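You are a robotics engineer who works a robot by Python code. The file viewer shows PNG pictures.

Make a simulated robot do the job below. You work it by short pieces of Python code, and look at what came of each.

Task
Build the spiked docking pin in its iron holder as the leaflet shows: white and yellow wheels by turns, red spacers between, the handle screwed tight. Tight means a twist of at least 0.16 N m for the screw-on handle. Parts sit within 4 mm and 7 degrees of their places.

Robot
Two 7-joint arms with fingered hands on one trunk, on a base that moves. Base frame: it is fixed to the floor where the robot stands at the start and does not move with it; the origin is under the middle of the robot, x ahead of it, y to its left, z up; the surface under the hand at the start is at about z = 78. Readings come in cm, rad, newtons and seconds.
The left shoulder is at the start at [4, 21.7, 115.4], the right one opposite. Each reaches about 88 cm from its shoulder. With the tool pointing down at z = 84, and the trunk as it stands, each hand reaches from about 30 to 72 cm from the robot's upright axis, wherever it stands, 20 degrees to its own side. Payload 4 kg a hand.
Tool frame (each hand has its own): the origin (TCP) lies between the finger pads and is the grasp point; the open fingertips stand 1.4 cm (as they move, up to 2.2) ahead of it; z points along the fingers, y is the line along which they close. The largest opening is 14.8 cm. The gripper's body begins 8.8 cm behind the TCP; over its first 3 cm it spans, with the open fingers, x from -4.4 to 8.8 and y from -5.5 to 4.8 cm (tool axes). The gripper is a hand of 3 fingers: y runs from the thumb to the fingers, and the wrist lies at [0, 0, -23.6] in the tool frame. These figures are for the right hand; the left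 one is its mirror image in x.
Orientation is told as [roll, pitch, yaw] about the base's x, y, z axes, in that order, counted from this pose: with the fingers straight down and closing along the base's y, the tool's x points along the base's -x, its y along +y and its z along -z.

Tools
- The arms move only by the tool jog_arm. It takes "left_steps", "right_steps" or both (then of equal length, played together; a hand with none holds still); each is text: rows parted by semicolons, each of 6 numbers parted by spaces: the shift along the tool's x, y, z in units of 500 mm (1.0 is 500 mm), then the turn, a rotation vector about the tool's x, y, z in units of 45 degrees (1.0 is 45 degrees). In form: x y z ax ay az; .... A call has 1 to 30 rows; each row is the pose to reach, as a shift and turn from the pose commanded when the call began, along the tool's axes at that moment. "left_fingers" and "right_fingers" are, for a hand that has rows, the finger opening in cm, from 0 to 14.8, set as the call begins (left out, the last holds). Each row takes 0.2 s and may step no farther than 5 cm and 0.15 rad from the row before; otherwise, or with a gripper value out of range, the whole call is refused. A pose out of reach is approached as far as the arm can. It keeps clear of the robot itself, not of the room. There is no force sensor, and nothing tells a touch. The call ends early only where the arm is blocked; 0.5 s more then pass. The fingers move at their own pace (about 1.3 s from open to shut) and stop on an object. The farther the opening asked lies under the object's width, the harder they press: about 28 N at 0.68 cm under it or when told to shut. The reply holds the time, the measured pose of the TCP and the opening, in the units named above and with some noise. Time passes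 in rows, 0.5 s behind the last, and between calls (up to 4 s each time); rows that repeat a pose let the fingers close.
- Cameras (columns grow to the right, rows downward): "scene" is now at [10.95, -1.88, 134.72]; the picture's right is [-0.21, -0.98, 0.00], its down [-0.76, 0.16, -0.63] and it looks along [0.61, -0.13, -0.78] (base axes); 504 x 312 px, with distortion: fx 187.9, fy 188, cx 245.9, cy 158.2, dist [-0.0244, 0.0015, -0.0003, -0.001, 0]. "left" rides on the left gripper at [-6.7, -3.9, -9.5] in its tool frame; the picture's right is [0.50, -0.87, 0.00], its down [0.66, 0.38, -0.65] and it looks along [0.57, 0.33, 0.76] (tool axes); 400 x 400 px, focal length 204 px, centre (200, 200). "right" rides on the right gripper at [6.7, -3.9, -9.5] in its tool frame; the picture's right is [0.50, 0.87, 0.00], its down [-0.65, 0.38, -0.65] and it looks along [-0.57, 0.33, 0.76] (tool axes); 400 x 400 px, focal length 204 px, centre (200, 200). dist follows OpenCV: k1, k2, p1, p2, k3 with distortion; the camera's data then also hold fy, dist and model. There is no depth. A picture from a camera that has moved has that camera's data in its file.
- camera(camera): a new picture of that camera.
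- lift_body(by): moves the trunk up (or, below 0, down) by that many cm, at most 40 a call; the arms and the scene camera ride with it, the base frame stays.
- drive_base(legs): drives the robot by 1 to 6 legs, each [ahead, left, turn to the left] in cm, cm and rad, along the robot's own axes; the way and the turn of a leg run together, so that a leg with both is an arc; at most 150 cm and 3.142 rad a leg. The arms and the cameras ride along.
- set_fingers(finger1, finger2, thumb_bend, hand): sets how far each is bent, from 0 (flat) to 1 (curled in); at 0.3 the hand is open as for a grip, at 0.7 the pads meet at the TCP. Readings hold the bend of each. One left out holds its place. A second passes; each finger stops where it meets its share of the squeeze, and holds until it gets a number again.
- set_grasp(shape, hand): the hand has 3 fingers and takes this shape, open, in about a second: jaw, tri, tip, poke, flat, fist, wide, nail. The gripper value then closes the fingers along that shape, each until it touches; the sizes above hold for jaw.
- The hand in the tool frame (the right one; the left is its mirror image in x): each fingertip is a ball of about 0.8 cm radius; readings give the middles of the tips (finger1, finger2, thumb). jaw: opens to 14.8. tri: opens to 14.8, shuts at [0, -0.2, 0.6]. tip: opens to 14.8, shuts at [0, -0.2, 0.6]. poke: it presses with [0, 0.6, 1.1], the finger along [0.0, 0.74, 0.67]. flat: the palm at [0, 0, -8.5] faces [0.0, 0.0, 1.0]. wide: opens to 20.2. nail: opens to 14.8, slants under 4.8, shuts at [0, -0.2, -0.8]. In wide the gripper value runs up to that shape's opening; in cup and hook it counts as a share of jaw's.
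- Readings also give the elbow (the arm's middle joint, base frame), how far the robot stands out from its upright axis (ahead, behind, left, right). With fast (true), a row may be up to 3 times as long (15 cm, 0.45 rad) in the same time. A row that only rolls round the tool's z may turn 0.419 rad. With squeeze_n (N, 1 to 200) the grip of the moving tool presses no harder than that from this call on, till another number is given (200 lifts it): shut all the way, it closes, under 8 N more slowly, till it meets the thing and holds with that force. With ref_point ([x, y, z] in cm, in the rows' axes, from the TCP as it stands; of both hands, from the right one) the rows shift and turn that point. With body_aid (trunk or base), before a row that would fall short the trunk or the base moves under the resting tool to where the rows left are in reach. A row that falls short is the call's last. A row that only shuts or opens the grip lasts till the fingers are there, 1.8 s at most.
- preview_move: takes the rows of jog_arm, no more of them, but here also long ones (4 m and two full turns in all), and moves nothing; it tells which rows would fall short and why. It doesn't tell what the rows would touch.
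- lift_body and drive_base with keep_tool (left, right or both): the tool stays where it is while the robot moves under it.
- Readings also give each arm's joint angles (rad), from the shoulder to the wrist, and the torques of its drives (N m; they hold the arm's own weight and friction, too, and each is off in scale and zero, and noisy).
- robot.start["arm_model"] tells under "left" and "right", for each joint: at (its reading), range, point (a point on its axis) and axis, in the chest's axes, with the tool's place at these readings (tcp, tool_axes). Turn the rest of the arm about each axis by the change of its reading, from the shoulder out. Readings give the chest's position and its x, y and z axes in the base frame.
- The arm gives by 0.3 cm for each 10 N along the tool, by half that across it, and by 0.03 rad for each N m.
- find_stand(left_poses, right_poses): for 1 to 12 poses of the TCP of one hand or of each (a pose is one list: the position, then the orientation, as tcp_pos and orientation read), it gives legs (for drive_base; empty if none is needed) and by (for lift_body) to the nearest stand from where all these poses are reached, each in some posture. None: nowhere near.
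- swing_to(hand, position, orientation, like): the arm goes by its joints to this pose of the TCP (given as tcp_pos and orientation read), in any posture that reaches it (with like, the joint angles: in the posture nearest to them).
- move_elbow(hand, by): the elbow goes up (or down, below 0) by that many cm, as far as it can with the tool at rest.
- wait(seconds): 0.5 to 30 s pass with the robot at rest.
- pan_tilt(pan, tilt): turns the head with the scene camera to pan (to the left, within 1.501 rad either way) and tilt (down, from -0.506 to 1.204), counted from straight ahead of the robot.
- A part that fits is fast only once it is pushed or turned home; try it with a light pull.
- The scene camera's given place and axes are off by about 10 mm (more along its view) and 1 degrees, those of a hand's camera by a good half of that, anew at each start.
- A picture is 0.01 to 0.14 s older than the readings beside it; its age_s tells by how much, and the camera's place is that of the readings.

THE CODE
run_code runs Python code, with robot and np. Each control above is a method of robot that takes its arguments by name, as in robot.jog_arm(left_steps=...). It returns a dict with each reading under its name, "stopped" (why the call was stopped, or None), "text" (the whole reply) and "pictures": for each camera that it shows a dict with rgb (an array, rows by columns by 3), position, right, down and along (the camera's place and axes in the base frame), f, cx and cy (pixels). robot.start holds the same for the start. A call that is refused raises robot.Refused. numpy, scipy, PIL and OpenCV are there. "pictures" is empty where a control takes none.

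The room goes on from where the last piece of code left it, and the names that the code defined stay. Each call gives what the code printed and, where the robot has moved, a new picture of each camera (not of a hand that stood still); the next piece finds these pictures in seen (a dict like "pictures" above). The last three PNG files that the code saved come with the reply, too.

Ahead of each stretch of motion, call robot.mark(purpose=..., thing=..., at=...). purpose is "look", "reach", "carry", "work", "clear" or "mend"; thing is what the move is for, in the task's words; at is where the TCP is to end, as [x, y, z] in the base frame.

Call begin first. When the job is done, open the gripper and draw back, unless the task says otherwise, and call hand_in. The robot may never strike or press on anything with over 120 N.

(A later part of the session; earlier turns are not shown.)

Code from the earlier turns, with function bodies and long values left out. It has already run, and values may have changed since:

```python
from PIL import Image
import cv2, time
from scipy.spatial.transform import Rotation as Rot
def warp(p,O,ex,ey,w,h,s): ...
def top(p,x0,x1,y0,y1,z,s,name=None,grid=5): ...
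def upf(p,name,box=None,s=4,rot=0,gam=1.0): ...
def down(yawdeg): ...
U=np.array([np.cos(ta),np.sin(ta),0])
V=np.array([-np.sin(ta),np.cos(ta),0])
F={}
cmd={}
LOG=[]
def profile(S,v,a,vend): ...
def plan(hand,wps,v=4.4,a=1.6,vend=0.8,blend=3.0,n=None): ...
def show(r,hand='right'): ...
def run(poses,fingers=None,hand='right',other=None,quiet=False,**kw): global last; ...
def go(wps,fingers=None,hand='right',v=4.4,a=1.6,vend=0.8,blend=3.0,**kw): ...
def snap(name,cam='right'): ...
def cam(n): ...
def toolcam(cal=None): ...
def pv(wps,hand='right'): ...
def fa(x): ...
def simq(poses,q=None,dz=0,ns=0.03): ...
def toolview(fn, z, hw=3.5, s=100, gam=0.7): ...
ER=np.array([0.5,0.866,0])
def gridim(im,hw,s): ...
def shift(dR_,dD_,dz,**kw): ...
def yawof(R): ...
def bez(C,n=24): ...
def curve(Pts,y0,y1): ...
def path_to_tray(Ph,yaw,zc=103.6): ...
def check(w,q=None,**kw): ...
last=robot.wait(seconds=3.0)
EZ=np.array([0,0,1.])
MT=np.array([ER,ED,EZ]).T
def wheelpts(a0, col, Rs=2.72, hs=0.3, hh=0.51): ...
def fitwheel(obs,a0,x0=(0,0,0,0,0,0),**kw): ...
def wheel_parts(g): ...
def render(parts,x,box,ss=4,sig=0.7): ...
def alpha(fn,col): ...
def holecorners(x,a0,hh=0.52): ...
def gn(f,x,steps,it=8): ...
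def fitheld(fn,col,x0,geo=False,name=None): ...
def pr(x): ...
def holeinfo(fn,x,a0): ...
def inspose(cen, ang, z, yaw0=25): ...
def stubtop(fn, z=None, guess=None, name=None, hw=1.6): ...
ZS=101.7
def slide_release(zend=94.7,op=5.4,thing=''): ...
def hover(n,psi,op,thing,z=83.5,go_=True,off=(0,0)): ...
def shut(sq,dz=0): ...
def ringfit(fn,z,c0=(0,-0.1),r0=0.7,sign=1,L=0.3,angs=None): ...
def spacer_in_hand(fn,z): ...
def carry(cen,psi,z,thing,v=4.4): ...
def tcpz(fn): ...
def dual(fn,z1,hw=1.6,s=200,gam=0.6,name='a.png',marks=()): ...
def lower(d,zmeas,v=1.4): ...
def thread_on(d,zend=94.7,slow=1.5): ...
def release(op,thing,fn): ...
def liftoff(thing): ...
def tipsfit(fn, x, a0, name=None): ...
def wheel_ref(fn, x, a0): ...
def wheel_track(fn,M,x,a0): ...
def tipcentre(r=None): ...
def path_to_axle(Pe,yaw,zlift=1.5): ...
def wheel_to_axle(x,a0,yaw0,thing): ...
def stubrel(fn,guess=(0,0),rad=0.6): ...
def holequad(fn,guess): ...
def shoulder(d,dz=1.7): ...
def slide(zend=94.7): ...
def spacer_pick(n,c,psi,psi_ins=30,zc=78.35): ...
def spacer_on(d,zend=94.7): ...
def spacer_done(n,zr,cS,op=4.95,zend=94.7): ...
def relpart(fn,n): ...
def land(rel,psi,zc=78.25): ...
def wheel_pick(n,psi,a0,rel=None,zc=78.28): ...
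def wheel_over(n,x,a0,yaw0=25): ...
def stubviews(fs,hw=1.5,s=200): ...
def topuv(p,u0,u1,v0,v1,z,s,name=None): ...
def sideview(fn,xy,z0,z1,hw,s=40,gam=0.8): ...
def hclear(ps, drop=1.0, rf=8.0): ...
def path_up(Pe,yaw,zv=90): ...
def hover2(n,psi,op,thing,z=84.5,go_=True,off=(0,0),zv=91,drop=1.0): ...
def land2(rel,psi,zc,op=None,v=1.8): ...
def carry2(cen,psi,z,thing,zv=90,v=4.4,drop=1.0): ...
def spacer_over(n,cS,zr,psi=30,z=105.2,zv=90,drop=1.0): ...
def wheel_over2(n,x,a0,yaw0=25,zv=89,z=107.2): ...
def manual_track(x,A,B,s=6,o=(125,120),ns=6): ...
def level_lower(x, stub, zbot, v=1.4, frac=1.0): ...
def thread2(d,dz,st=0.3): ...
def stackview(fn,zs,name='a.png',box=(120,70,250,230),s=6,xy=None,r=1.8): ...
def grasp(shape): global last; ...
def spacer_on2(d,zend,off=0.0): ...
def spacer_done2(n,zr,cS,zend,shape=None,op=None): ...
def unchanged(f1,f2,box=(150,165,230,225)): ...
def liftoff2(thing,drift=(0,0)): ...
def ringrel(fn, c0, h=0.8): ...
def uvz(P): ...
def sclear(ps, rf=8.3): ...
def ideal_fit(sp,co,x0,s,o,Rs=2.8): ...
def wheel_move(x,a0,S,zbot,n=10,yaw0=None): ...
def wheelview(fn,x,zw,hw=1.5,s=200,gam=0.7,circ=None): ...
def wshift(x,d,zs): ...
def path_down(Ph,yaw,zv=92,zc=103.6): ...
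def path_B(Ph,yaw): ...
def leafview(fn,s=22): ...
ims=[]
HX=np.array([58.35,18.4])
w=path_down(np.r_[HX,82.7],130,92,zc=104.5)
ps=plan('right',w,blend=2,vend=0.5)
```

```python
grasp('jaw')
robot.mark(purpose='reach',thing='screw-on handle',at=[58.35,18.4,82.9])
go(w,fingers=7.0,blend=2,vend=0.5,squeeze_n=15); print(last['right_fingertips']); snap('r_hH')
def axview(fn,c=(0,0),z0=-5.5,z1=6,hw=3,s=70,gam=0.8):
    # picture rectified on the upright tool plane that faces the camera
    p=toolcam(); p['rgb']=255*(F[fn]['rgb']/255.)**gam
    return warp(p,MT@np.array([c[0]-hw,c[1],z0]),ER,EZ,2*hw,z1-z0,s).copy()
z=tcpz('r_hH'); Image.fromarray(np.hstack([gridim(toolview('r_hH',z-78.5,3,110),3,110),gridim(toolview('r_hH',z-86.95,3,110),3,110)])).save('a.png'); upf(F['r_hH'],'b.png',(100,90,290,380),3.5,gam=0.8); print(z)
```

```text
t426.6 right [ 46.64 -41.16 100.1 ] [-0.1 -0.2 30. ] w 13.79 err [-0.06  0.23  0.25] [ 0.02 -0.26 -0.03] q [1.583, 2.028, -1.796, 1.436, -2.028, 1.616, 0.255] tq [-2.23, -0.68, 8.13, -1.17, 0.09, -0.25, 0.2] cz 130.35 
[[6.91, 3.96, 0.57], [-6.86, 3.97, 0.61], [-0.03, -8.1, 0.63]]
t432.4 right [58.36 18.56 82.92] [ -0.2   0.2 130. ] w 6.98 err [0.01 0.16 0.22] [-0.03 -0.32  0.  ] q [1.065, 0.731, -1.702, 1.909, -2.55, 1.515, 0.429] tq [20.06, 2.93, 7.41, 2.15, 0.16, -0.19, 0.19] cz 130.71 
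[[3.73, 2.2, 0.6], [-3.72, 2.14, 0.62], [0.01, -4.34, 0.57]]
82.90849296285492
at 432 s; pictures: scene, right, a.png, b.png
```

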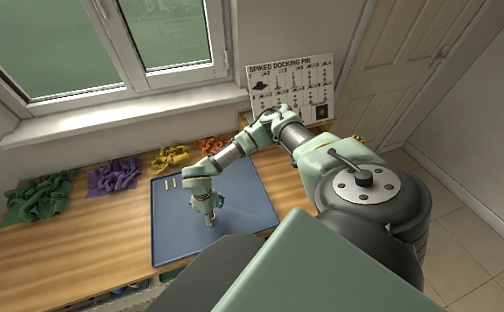

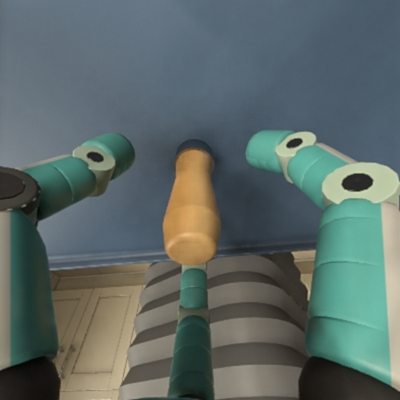

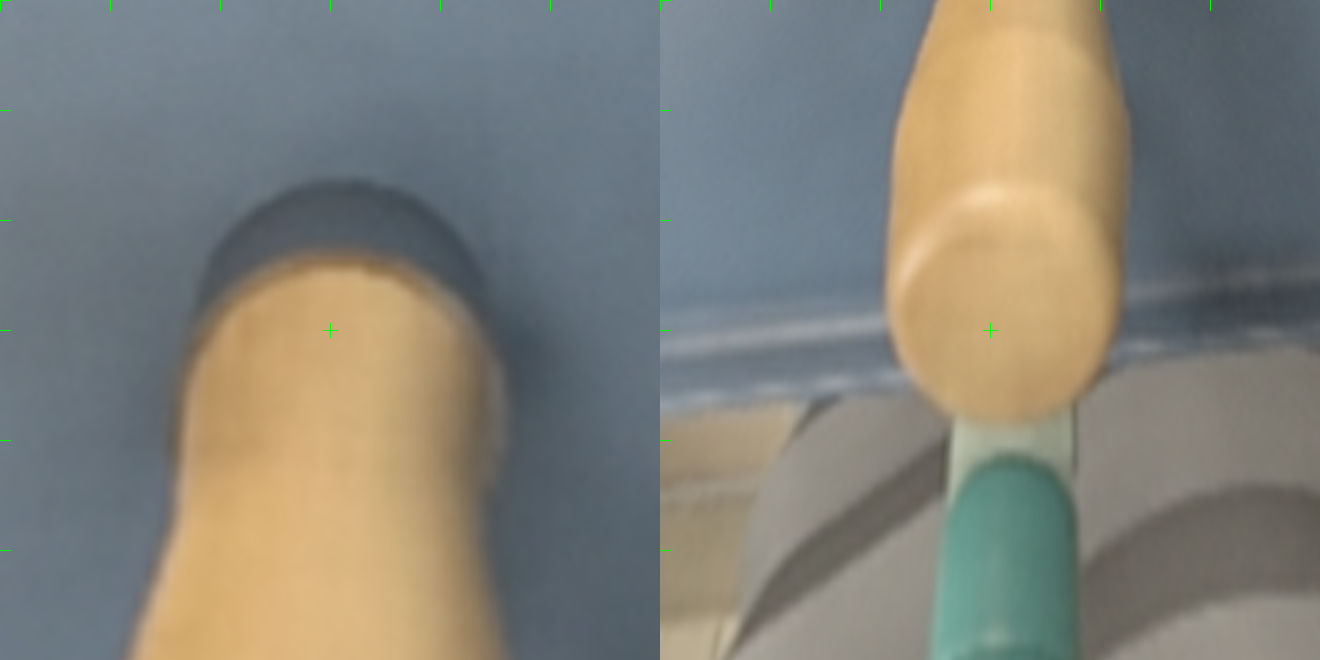

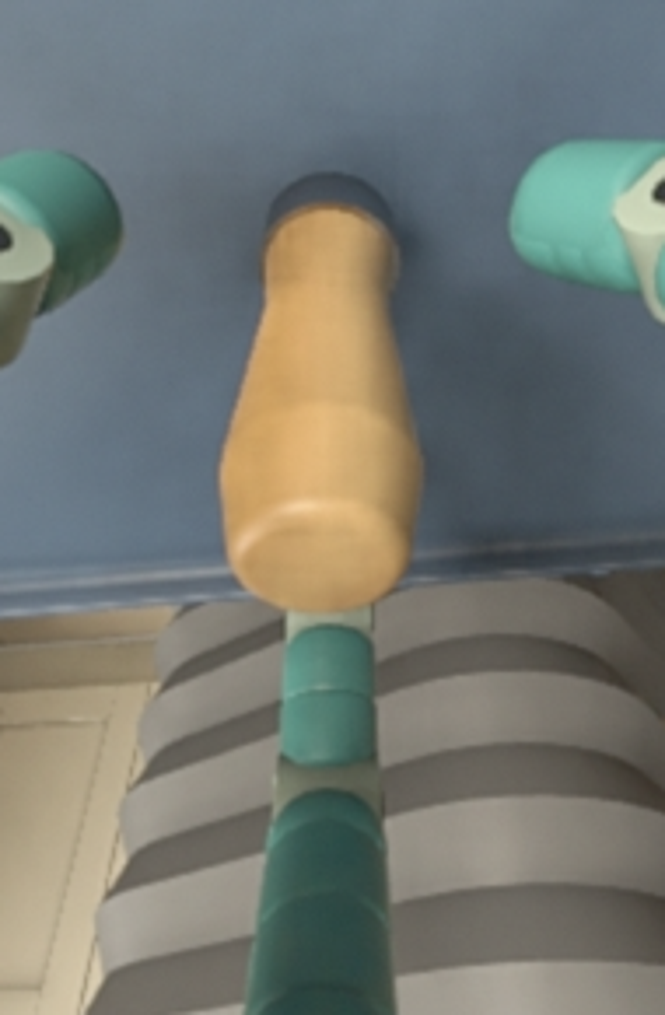

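```python
Pn=shift(0.11,-0.04,0); R0=cmd['right'][1]
run([(Pn,R0)]*3,fingers=1.4,squeeze_n=12); print(last['right_fingertips'],tipcentre()); snap('r_gH')
z=tcpz('r_gH'); ZB=z-78.5; ZTOP=z-86.9; print(ZB,ZTOP)
def hview(fn,name='a.png',zb=None,zt=None):
    ims=[]
    for zz,r in ((ZB if zb is None else zb,1.33),(ZTOP if zt is None else zt,1.08)):
        im=gridim(toolview(fn,zz,2.2,150),2.2,150)
        for a in np.linspace(0,6.28,48): cv2.circle(im,(int((2.2+r*np.cos(a))*150),int((2.2+r*np.sin(a))*150)),1,(255,0,255),-1)
        ims.append(im)
    Image.fromarray(np.hstack(ims)).save(name)
hview('r_gH')
```

```text
t433.5 right [58.49 18.31 82.92] [-1.0e-01  2.0e-01  1.3e+02] w 2.16 err [0.14 0.03 0.22] [-0.1  -0.24  0.  ] q [1.065, 0.735, -1.702, 1.911, -2.55, 1.513, 0.429] tq [19.89, 1.97, 7.27, 2.41, 0.12, -0.32, 0.24] cz 130.71 
[[1.44, 0.86, 0.56], [-1.71, 1.01, 0.6], [-0.04, -1.72, 0.54]] [-0.01  0.11  0.57]
4.442420705314845 -3.9575792946851607
at 433 s; pictures: scene, right, a.png
```

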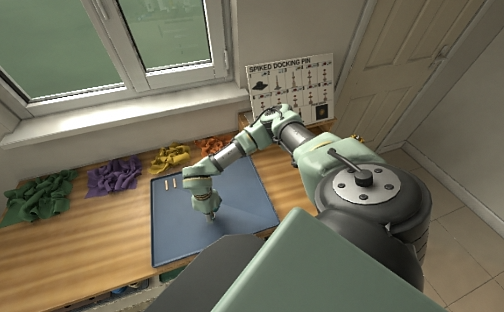

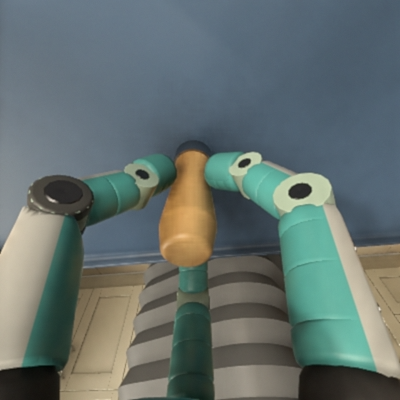

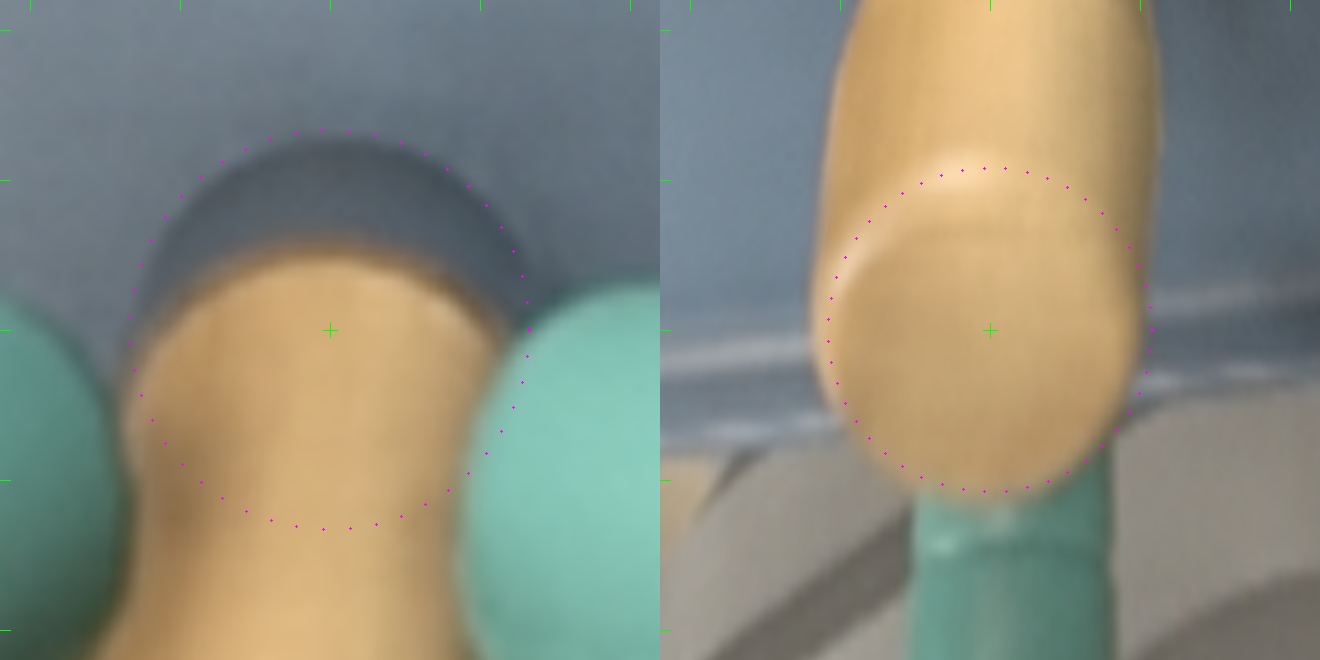

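```python
SC=np.array([46.56,-41.37]); PSI0=198
Pe=np.r_[SC,110.0]; P0,R0=cmd['right']
A=P0+[0,0,2.0]; w=[(A,R0)]+curve(bez([A,A+[0,0,16],[60,-20,111],Pe+[2,4,3],Pe]),130,PSI0)[1:]
check(w); ps=plan('right',w,v=4.4,a=0.9,vend=0.5,blend=2); print(np.round([np.r_[p,yawof(R)] for p,R in ps],1))
w2=w+[(np.r_[SC,106],None)]+[(np.r_[SC,106],down(PSI0-a)) for a in (80,160,240,325)]; print(pv(w2)[1][-400:])
o=simq(plan('right',w2),ns=0.01); print(np.round(o[-1][0],2))
```

```text
rows 20 margins [1.3  0.52 0.82 0.26 0.33 0.83 0.19] err 0.0 umax 57.5 z near handle 83.8 qend [ 1.38  2.04 -1.44  1.43 -2.08  1.88 -2.81] every row is in reach
[[  58.4   18.3   83.3  130. ]
 [  58.4   18.2   84.8  130.2]
 [  58.4   17.8   87.2  131.4]
 [  58.4   16.5   90.1  133.4]
 [  58.4   13.9   93.4  136.6]
 [  58.3   10.7   96.2  140.4]
 [  58.2    7.1   98.6  144.7]
 [  57.9    3.3  100.7  149.3]
 [  57.6   -0.6  102.5  154.2]
 [  57.2   -4.6  104.1  159.3]
 [  56.6   -8.6  105.6  164.4]
 [  56.   -12.7  106.9  169.6]
 [  55.2  -16.8  108.1  174.6]
 [  54.2  -20.9  109.1  179.5]
 [  53.2  -25.   109.9 -176. ]
 [  51.9  -29.1  110.6 -171.8]
 [  50.5  -32.9  111.  -168.3]
 [  49.3  -36.   111.1 -165.7]
 [  48.1  -38.3  110.9 -164. ]
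 [  47.3  -40.   110.6 -162.9]
 [  46.8  -41.   110.2 -162.3]
 [  46.6  -41.4  110.  -162. ]]
t: row 18, 19, 20, 21 (row 18: joint 7 at its end (1 is at the shoulder); short by 0.1 cm and 1.257 rad; another posture of the arm reaches the last pose; with body_aid the robot looks for a place from which the rows are in reach)
[ 1.95  2.05 -1.7   1.43 -2.53  2.17  2.69]
at 433 s; pictures: scene
```

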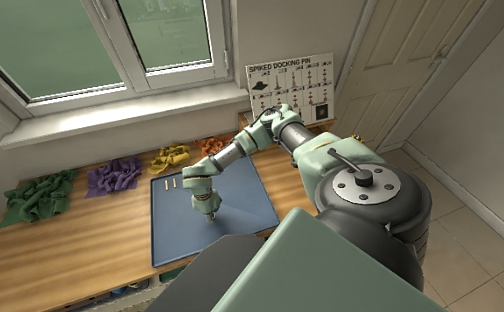

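```python
PSI0=195
w=[(A,R0)]+curve(bez([A,A+[0,0,16],[60,-20,111],Pe+[2,4,3],Pe]),130,PSI0)[1:]; check(w)
robot.mark(purpose='carry',thing='screw-on handle',at=[46.56,-41.37,106.0])
go(w,v=4.4,a=0.9,vend=0.5,blend=2); print(last['right_fingertips'],tipcentre()); snap('r_aH'); hview('r_aH')
stubviews(['r_aH'],hw=2.5,s=160) if False else None
Image.fromarray(np.hstack([gridim(toolview('r_aH',tcpz('r_aH')-ZS,2.5,140),2.5,140),gridim(toolview('r_aH',tcpz('r_aH')-100.0,2.5,140),2.5,140)])).save('b.png')
```

```text
rows 20 margins [1.3  0.52 0.83 0.26 0.33 0.83 0.24] err 0.0 umax 57.5 z near handle 83.8 qend [ 1.38  2.04 -1.44  1.43 -2.08  1.88 -2.76] every row is in reach
t438.8 right [ 46.59 -41.38 110.29] [-1.000e-01 -2.000e-01 -1.653e+02] w 1.84 err [ 0.03 -0.01  0.29] [ 0.01  0.18 -0.3 ] q [1.436, 2.046, -1.421, 1.442, -2.155, 1.965, -2.787] tq [-2.23, 2.63, 8.8, -0.97, 0.1, -0.12, 0.35] cz 130.46 
[[1.47, 0.78, 0.49], [-1.54, 0.81, 0.7], [-0.08, -1.67, 0.59]] [-0.05  0.03  0.59]
at 439 s; pictures: scene, right, a.png, b.png
```

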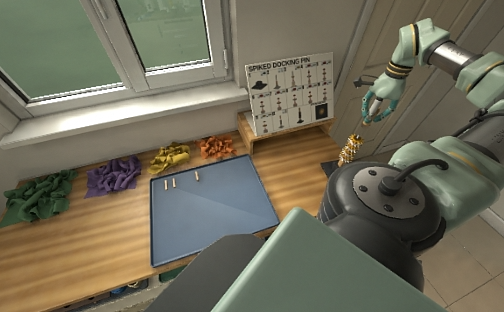

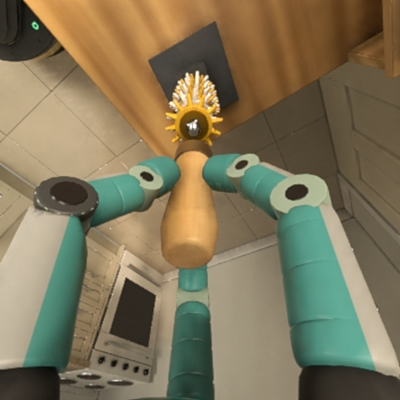

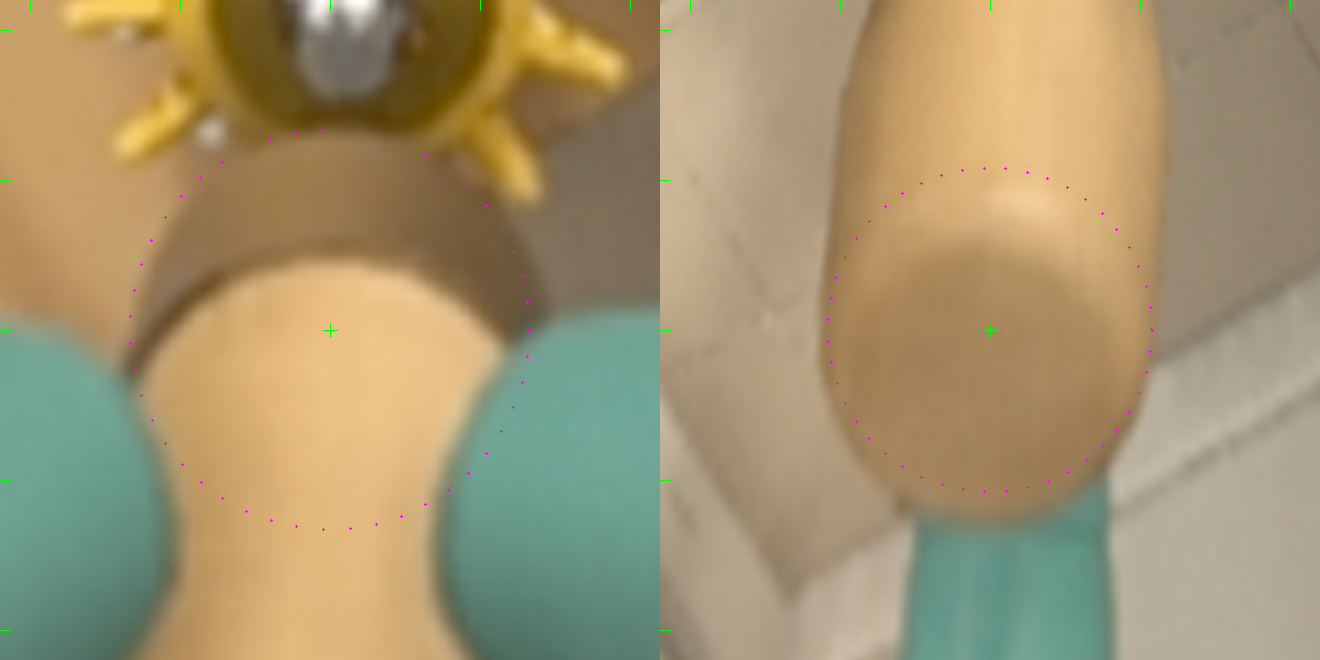

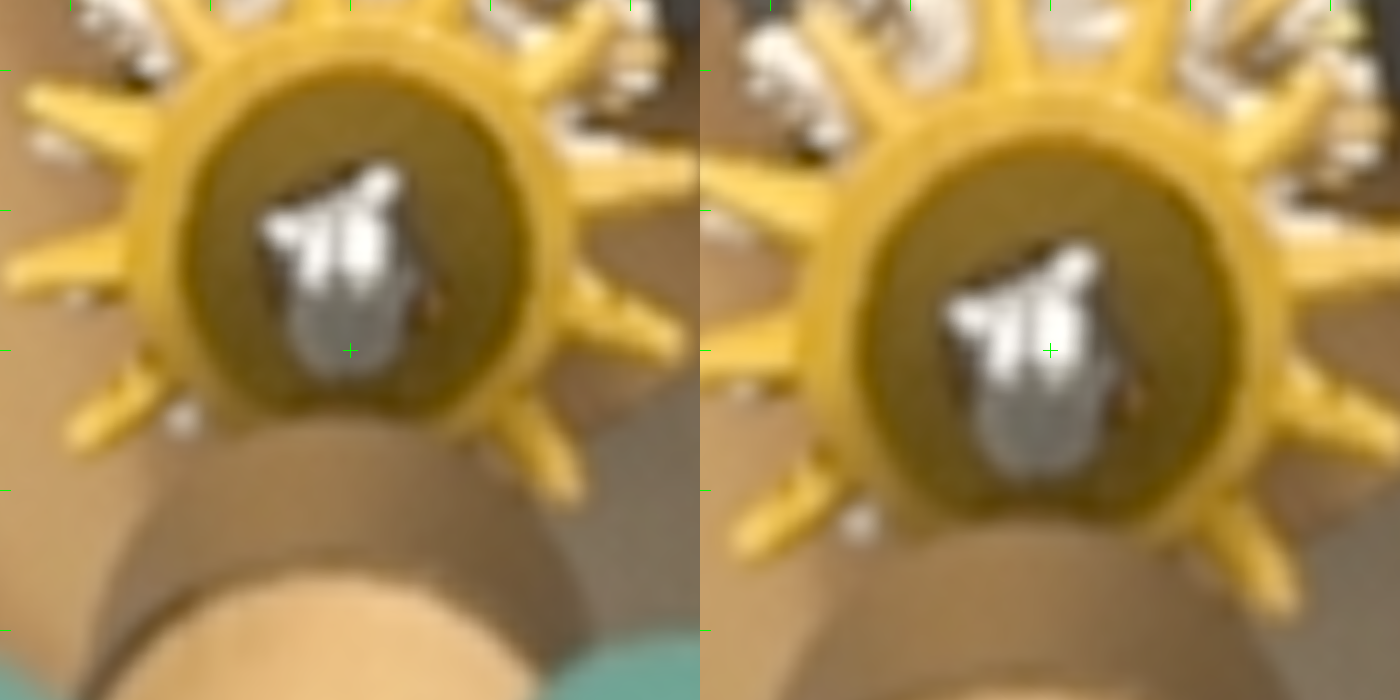

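```python
lower([-0.10,-0.17],106.2); snap('r_bH'); hview('r_bH'); print(tcpz('r_bH'),tipcentre())
im=gridim(toolview('r_bH',tcpz('r_bH')-99.8,3.2,130),3.2,130)
for a in np.linspace(0,6.28,48): cv2.circle(im,(int((3.2+1.8*np.cos(a))*130),int((3.2+1.8*np.sin(a))*130)),1,(255,0,255),-1)
Image.fromarray(im).save('b.png')
```

```text
t440.4 right [ 46.64 -41.14 106.32] [-1.000e-01 -2.000e-01 -1.653e+02] w 1.84 err [0.03 0.04 0.32] [ 0.01  0.18 -0.3 ] q [1.536, 2.046, -1.578, 1.463, -2.142, 1.861, -2.721] tq [-1.9, -0.23, 8.32, -1.2, 0.21, -0.22, 0.27] cz 130.43 
106.33814493890742 [-0.05  0.03  0.59]
at 440 s; pictures: scene, right, a.png, b.png
```

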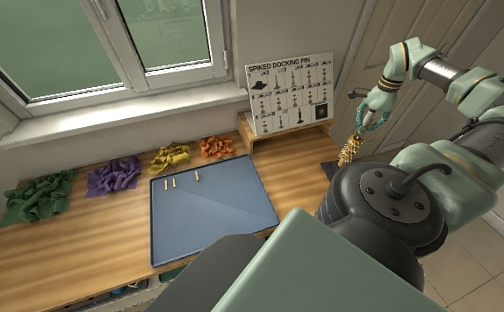

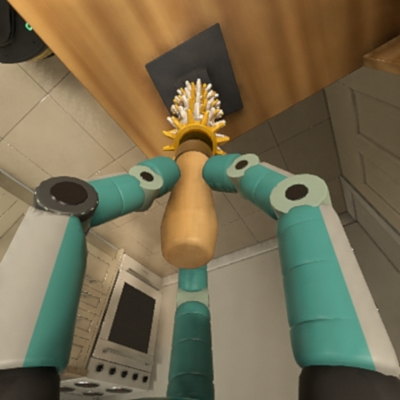

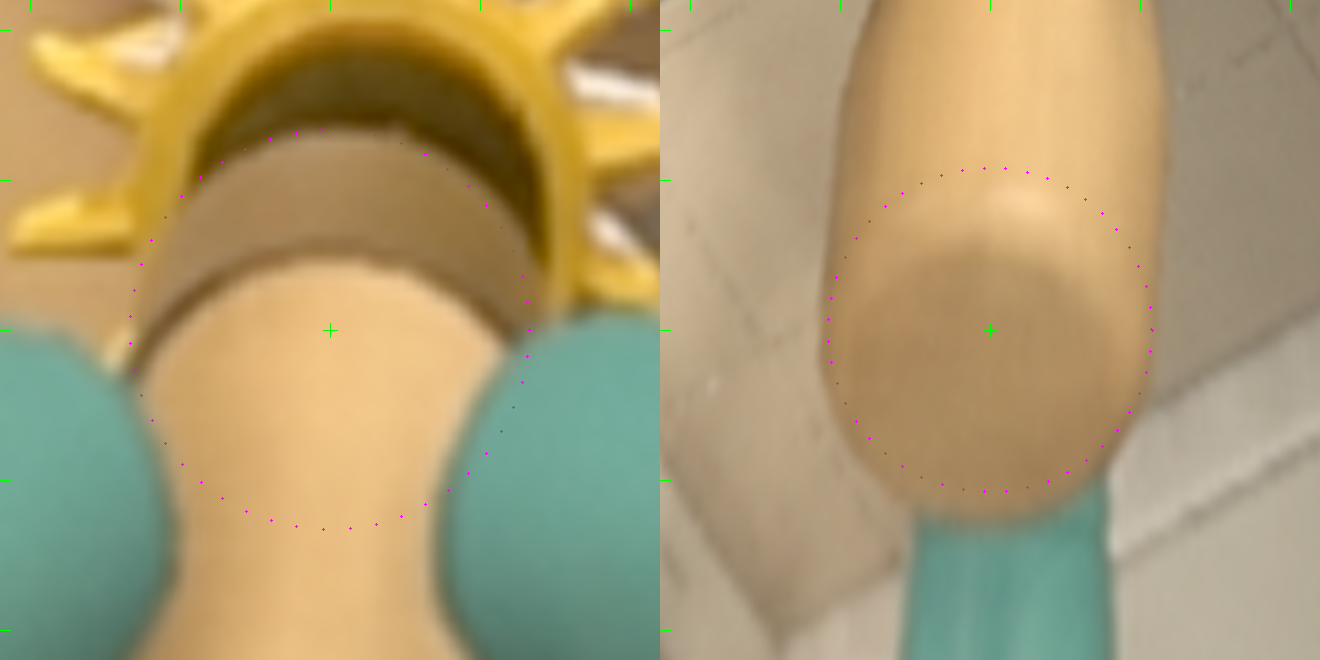

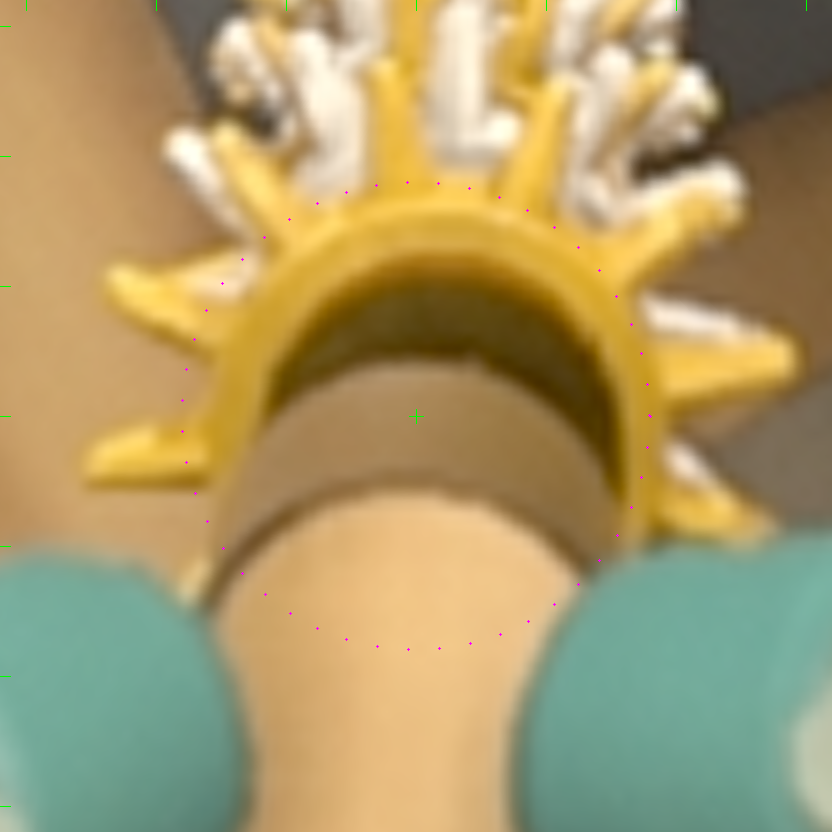

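```python
r=robot.camera(camera='right'); print([k for k in r.keys()]); print(r['text'][:900])
```

```text
['stopped', 'text', 'taken', 'pictures']
taken
at 440 s; pictures: none, as the robot has not moved
```

```python
robot.mark(purpose='work',thing='screw-on handle',at=[46.6,-41.3,104.6])
thread2([0.06,0.07],0.6,st=0.2); snap('r_cH'); hview('r_cH'); print(tcpz('r_cH'),tipcentre())
def wv(fn,z=99.8,hw=3.2,s=110,r=1.8):
    im=gridim(toolview(fn,tcpz(fn)-z,hw,s),hw,s)
    for a in np.linspace(0,6.28,48): cv2.circle(im,(int((hw+r*np.cos(a))*s),int((hw+r*np.sin(a))*s)),1,(255,0,255),-1)
    return im
Image.fromarray(np.hstack([wv('r_bH'),wv('r_cH')])).save('b.png')
```

```text
t441.5 right [ 46.58 -41.24 105.73] [-1.000e-01 -2.000e-01 -1.653e+02] w 1.89 err [-0.02  0.03  0.33] [ 0.01  0.18 -0.3 ] q [1.546, 2.046, -1.6, 1.459, -2.133, 1.84, -2.714] tq [-1.69, 0.05, 7.97, -0.74, 0.19, -0.23, 0.26] cz 130.42 
[[1.47, 0.78, 0.49], [-1.5, 0.9, 0.59], [-0.02, -1.61, 0.47]]
105.77814493890743 [0.01 0.03 0.52]
at 441 s; pictures: scene, right, a.png, b.png
```

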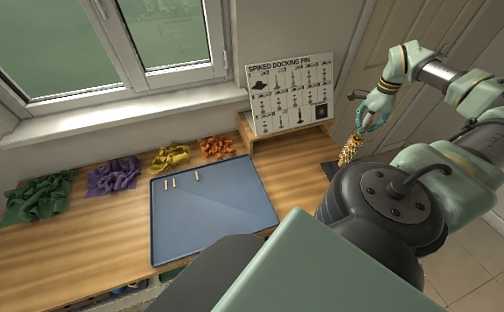

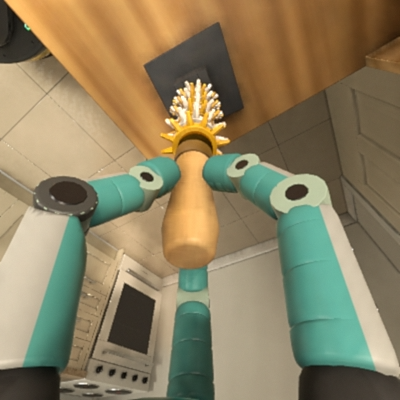

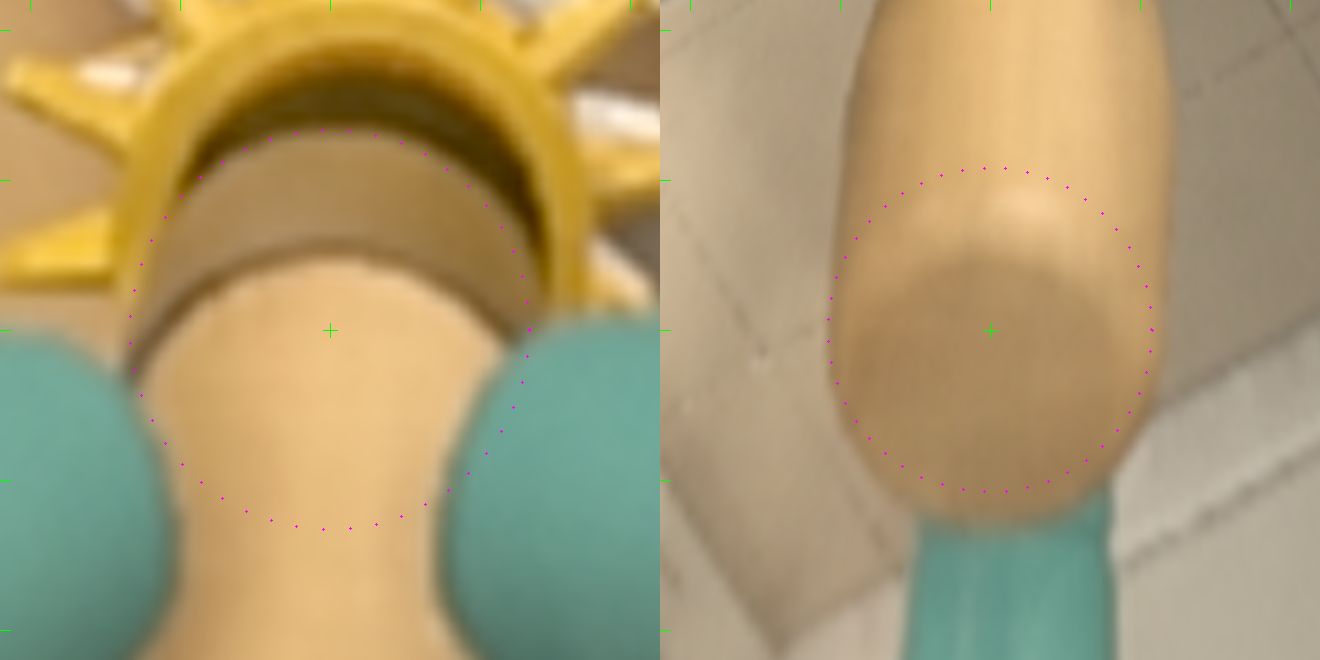

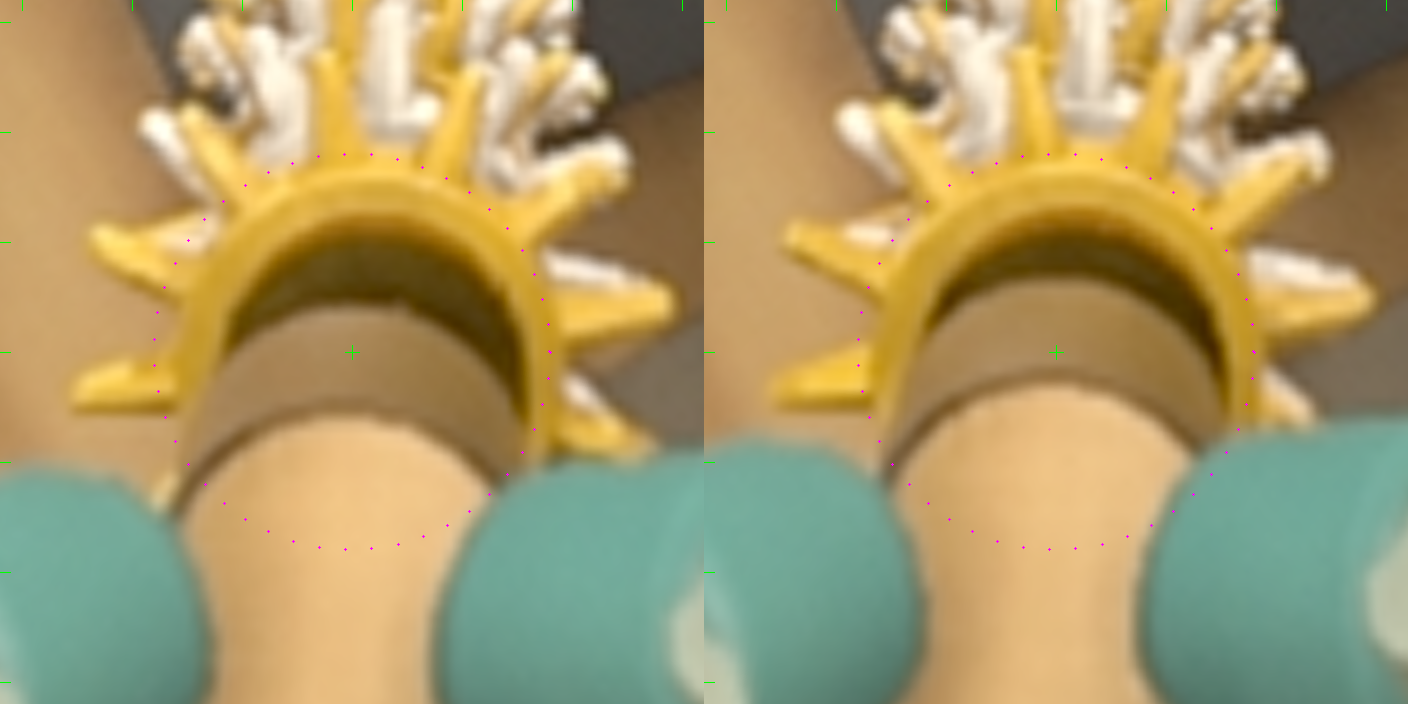

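```python
thread2([0.02,0.03],0.3,st=0.15); snap('r_dH'); hview('r_dH'); print(tcpz('r_dH'),tipcentre())
Image.fromarray(np.hstack([wv('r_cH'),wv('r_dH')])).save('b.png')
```

```text
t442.2 right [ 46.53 -41.16 105.35] [-1.000e-01 -2.000e-01 -1.653e+02] w 1.9 err [-0.07  0.15  0.25] [ 0.01  0.18 -0.3 ] q [1.552, 2.046, -1.613, 1.459, -2.131, 1.829, -2.709] tq [-2.03, -0.29, 8.7, -0.79, 0.09, -0.12, 0.26] cz 130.42 
[[1.47, 0.78, 0.49], [-1.5, 0.9, 0.59], [-0.02, -1.61, 0.47]]
105.41314493890742 [0.01 0.03 0.52]
at 442 s; pictures: scene, right, a.png, b.png
```

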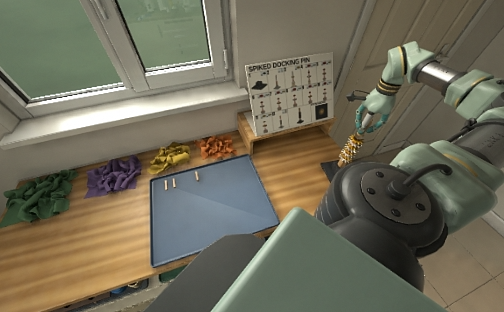

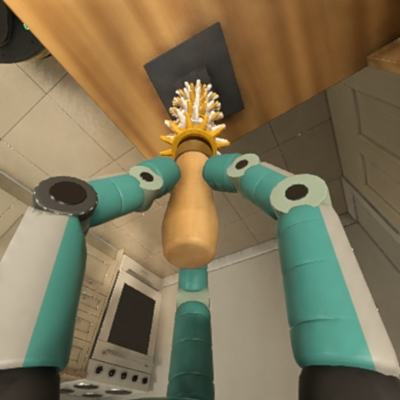

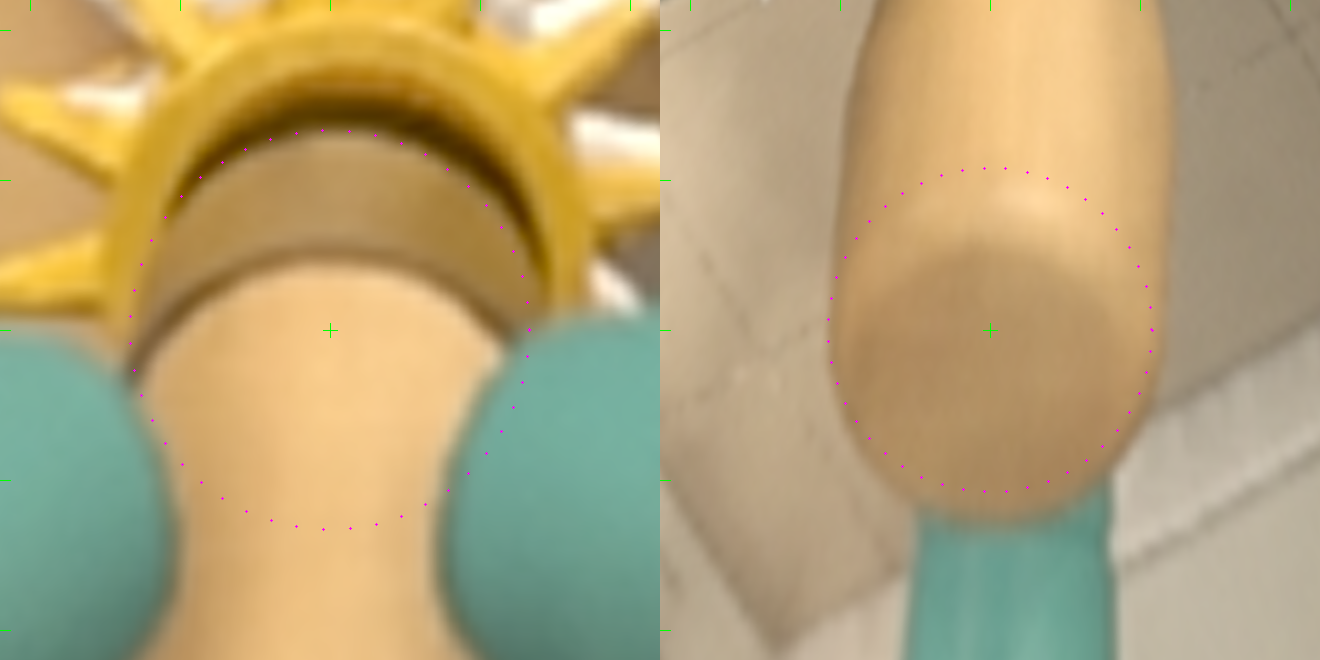

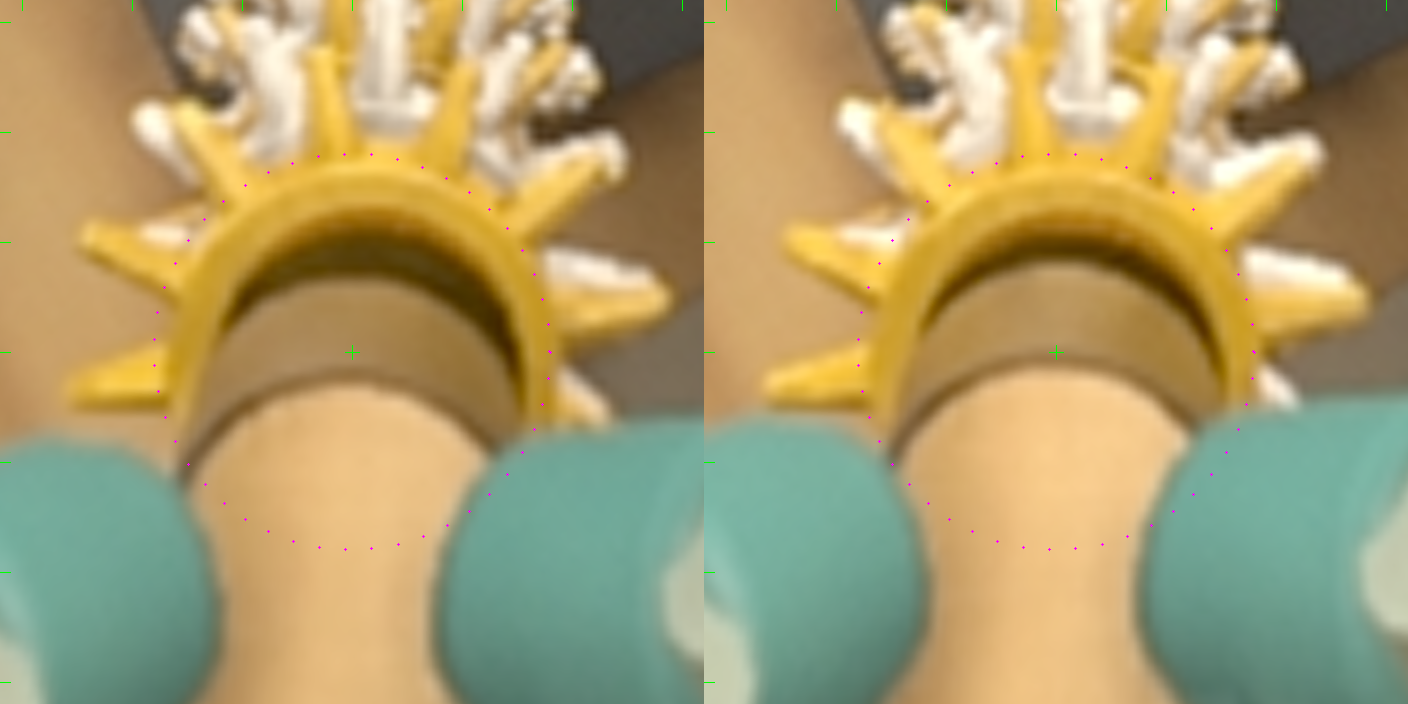

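```python
thread2([0.0,0.02],0.4,st=0.2); snap('r_eH'); hview('r_eH'); print(tcpz('r_eH'),tipcentre())
Image.fromarray(np.hstack([wv('r_dH'),wv('r_eH')])).save('b.png')
```

```text
t442.9 right [ 46.51 -41.13 105.3 ] [ 1.000e-01 -1.000e-01 -1.653e+02] w 1.94 err [-0.07  0.19  0.6 ] [-0.07  0.04 -0.3 ] q [1.553, 2.046, -1.618, 1.456, -2.128, 1.822, -2.709] tq [-2.04, -0.17, 6.71, -0.74, 0.21, -0.23, 0.31] cz 130.59 
[[1.47, 0.78, 0.49], [-1.46, 0.91, 0.52], [-0.02, -1.61, 0.47]]
105.36029077440563 [0.02 0.02 0.49]
at 443 s; pictures: scene, a.png, b.png
```

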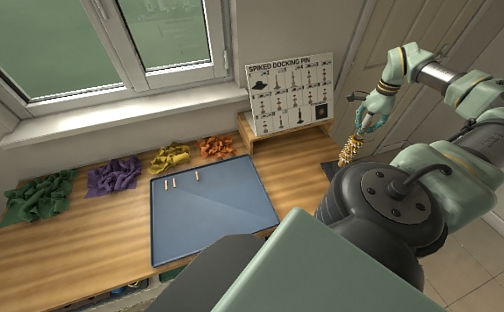

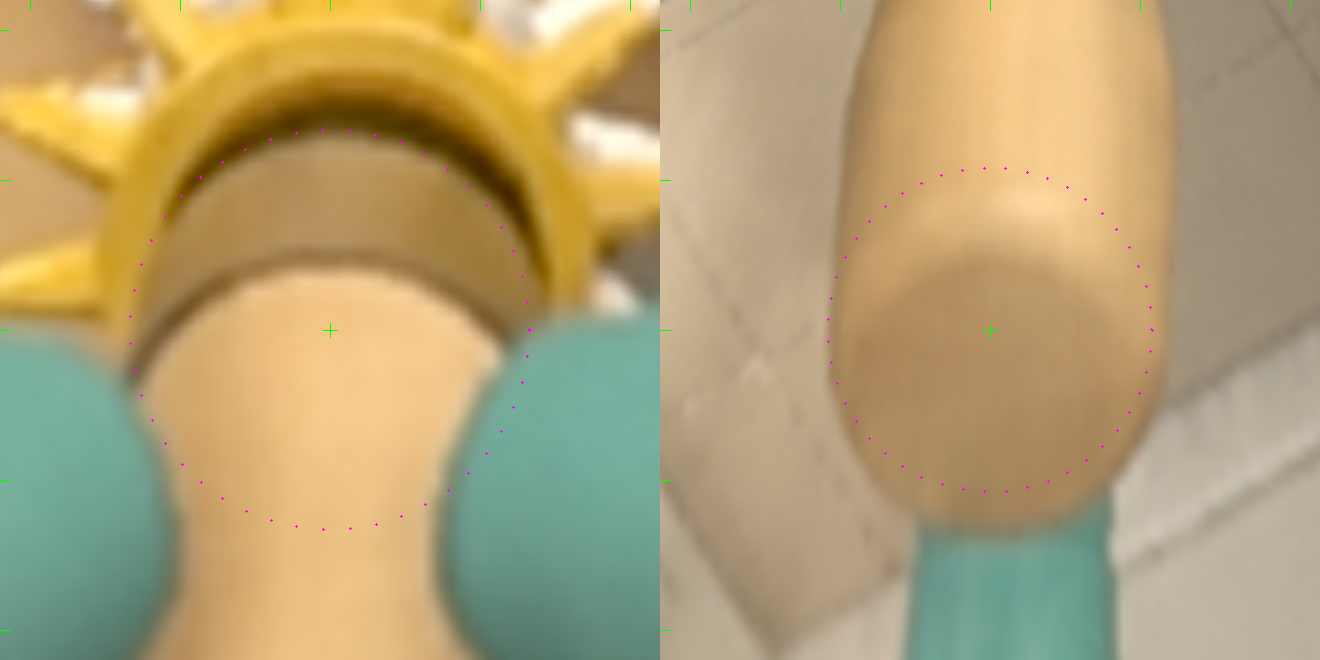

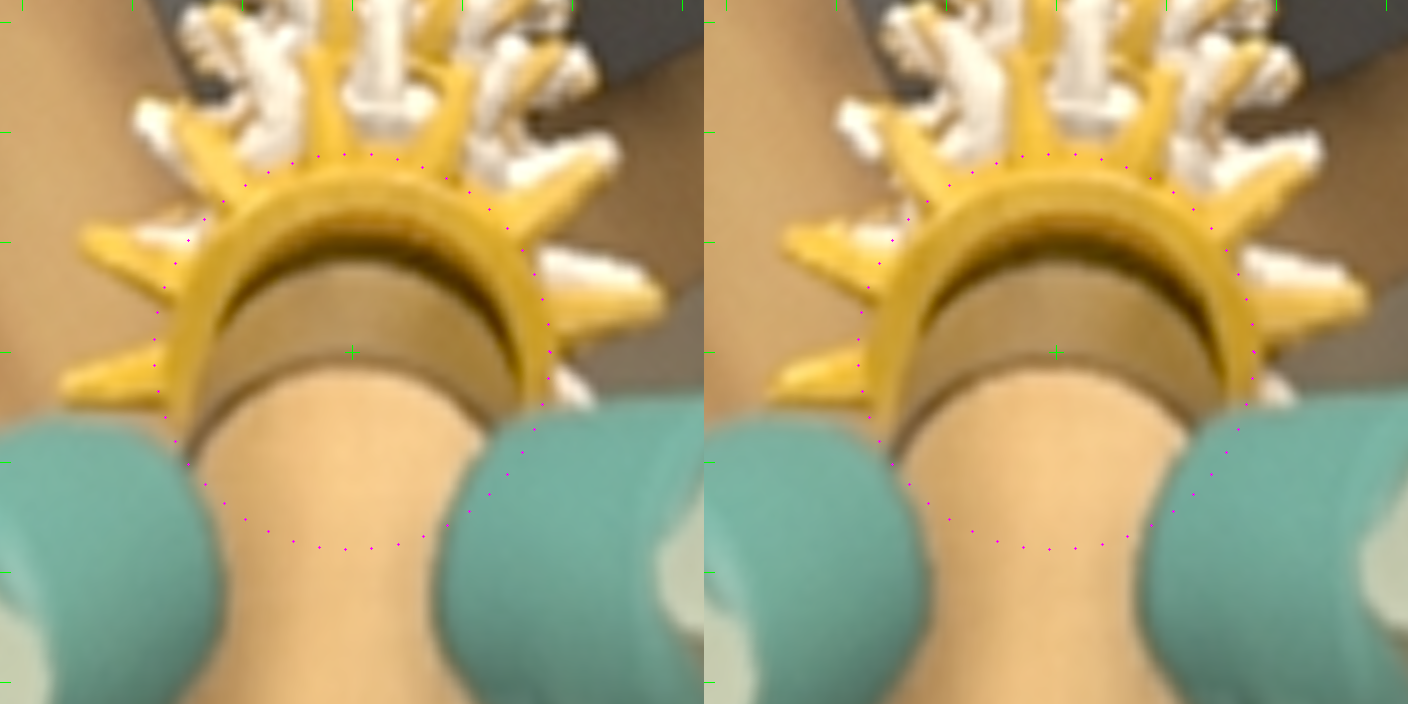

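```python
def roll(ang,vmax=0.41,acc=0.16,dz=0.0,fingers=None,pre=0,**kw):
    global last
    s=profile(abs(ang),vmax,acc,0.12); s=np.r_[np.zeros(pre),s]; P0,R0=cmd['right']
    txt='; '.join('0 0 %.6f 0 0 %.6f'%(dz*a/abs(ang)/50,np.sign(ang)*a/(np.pi/4)) for a in s)
    if fingers is not None: kw['right_fingers']=float(fingers)
    r=robot.jog_arm(right_steps=txt,**kw); last=r
    cmd['right']=(P0+R0@[0,0,dz],R0@Rot.from_rotvec([0,0,ang]).as_matrix()); LOG.append((cmd['right'],{k:v for k,v in r.items() if k!='pictures'})); show(r); print(len(s),'rows',r['right_fingertips'])
    if r['stopped']: print(r['text']); raise RuntimeError('stopped')
s=profile(5.4,0.41,0.16,0.12); print(np.round(np.diff(np.r_[0,s]),2))
print(robot.preview_move(right_steps='; '.join('0 0 0 0 0 %.6f'%(a/(np.pi/4)) for a in s))['text'][:300])
```

```text
[0.11 0.26 0.39 0.39 0.39 0.39 0.39 0.39 0.39 0.39 0.39 0.39 0.39 0.36
 0.24 0.11]
every row is in reach
right fingertips at the last pose, as now bent (base frame): [[47.9, -40.3, 104.5], [46.8, -43.0, 104.5], [45.1, -40.6, 104.5]]
at 443 s; pictures: scene
```

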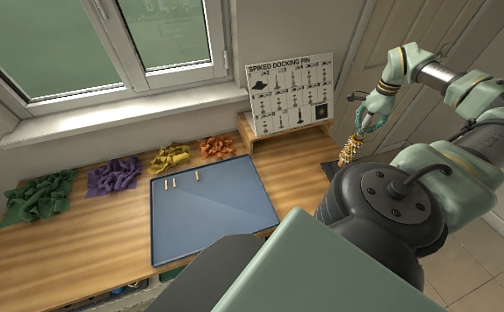

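```python
robot.mark(purpose='work',thing='screw-on handle',at=[46.6,-41.3,105.0])
roll(5.4); snap('r_s1'); hview('r_s1'); print(tcpz('r_s1'),tipcentre())
Image.fromarray(np.hstack([wv('r_eH'),wv('r_s1')])).save('b.png')
```

```text
t446.6 right [ 46.63 -41.18 105.29] [   0.    -0.2 -114.6] w 1.95 err [0.05 0.14 0.59] [-0.21  0.1  -0.19] q [1.904, 2.059, -1.7, 1.459, -2.48, 2.126, 2.519] tq [-2.22, -5.92, 6.99, 0.06, 0.04, -0.05, 0.3] cz 130.36 
16 rows [[1.47, 0.78, 0.49], [-1.46, 0.91, 0.52], [-0.02, -1.61, 0.47]]
105.29853275596916 [0.02 0.02 0.49]
at 447 s; pictures: scene, right, a.png, b.png
```

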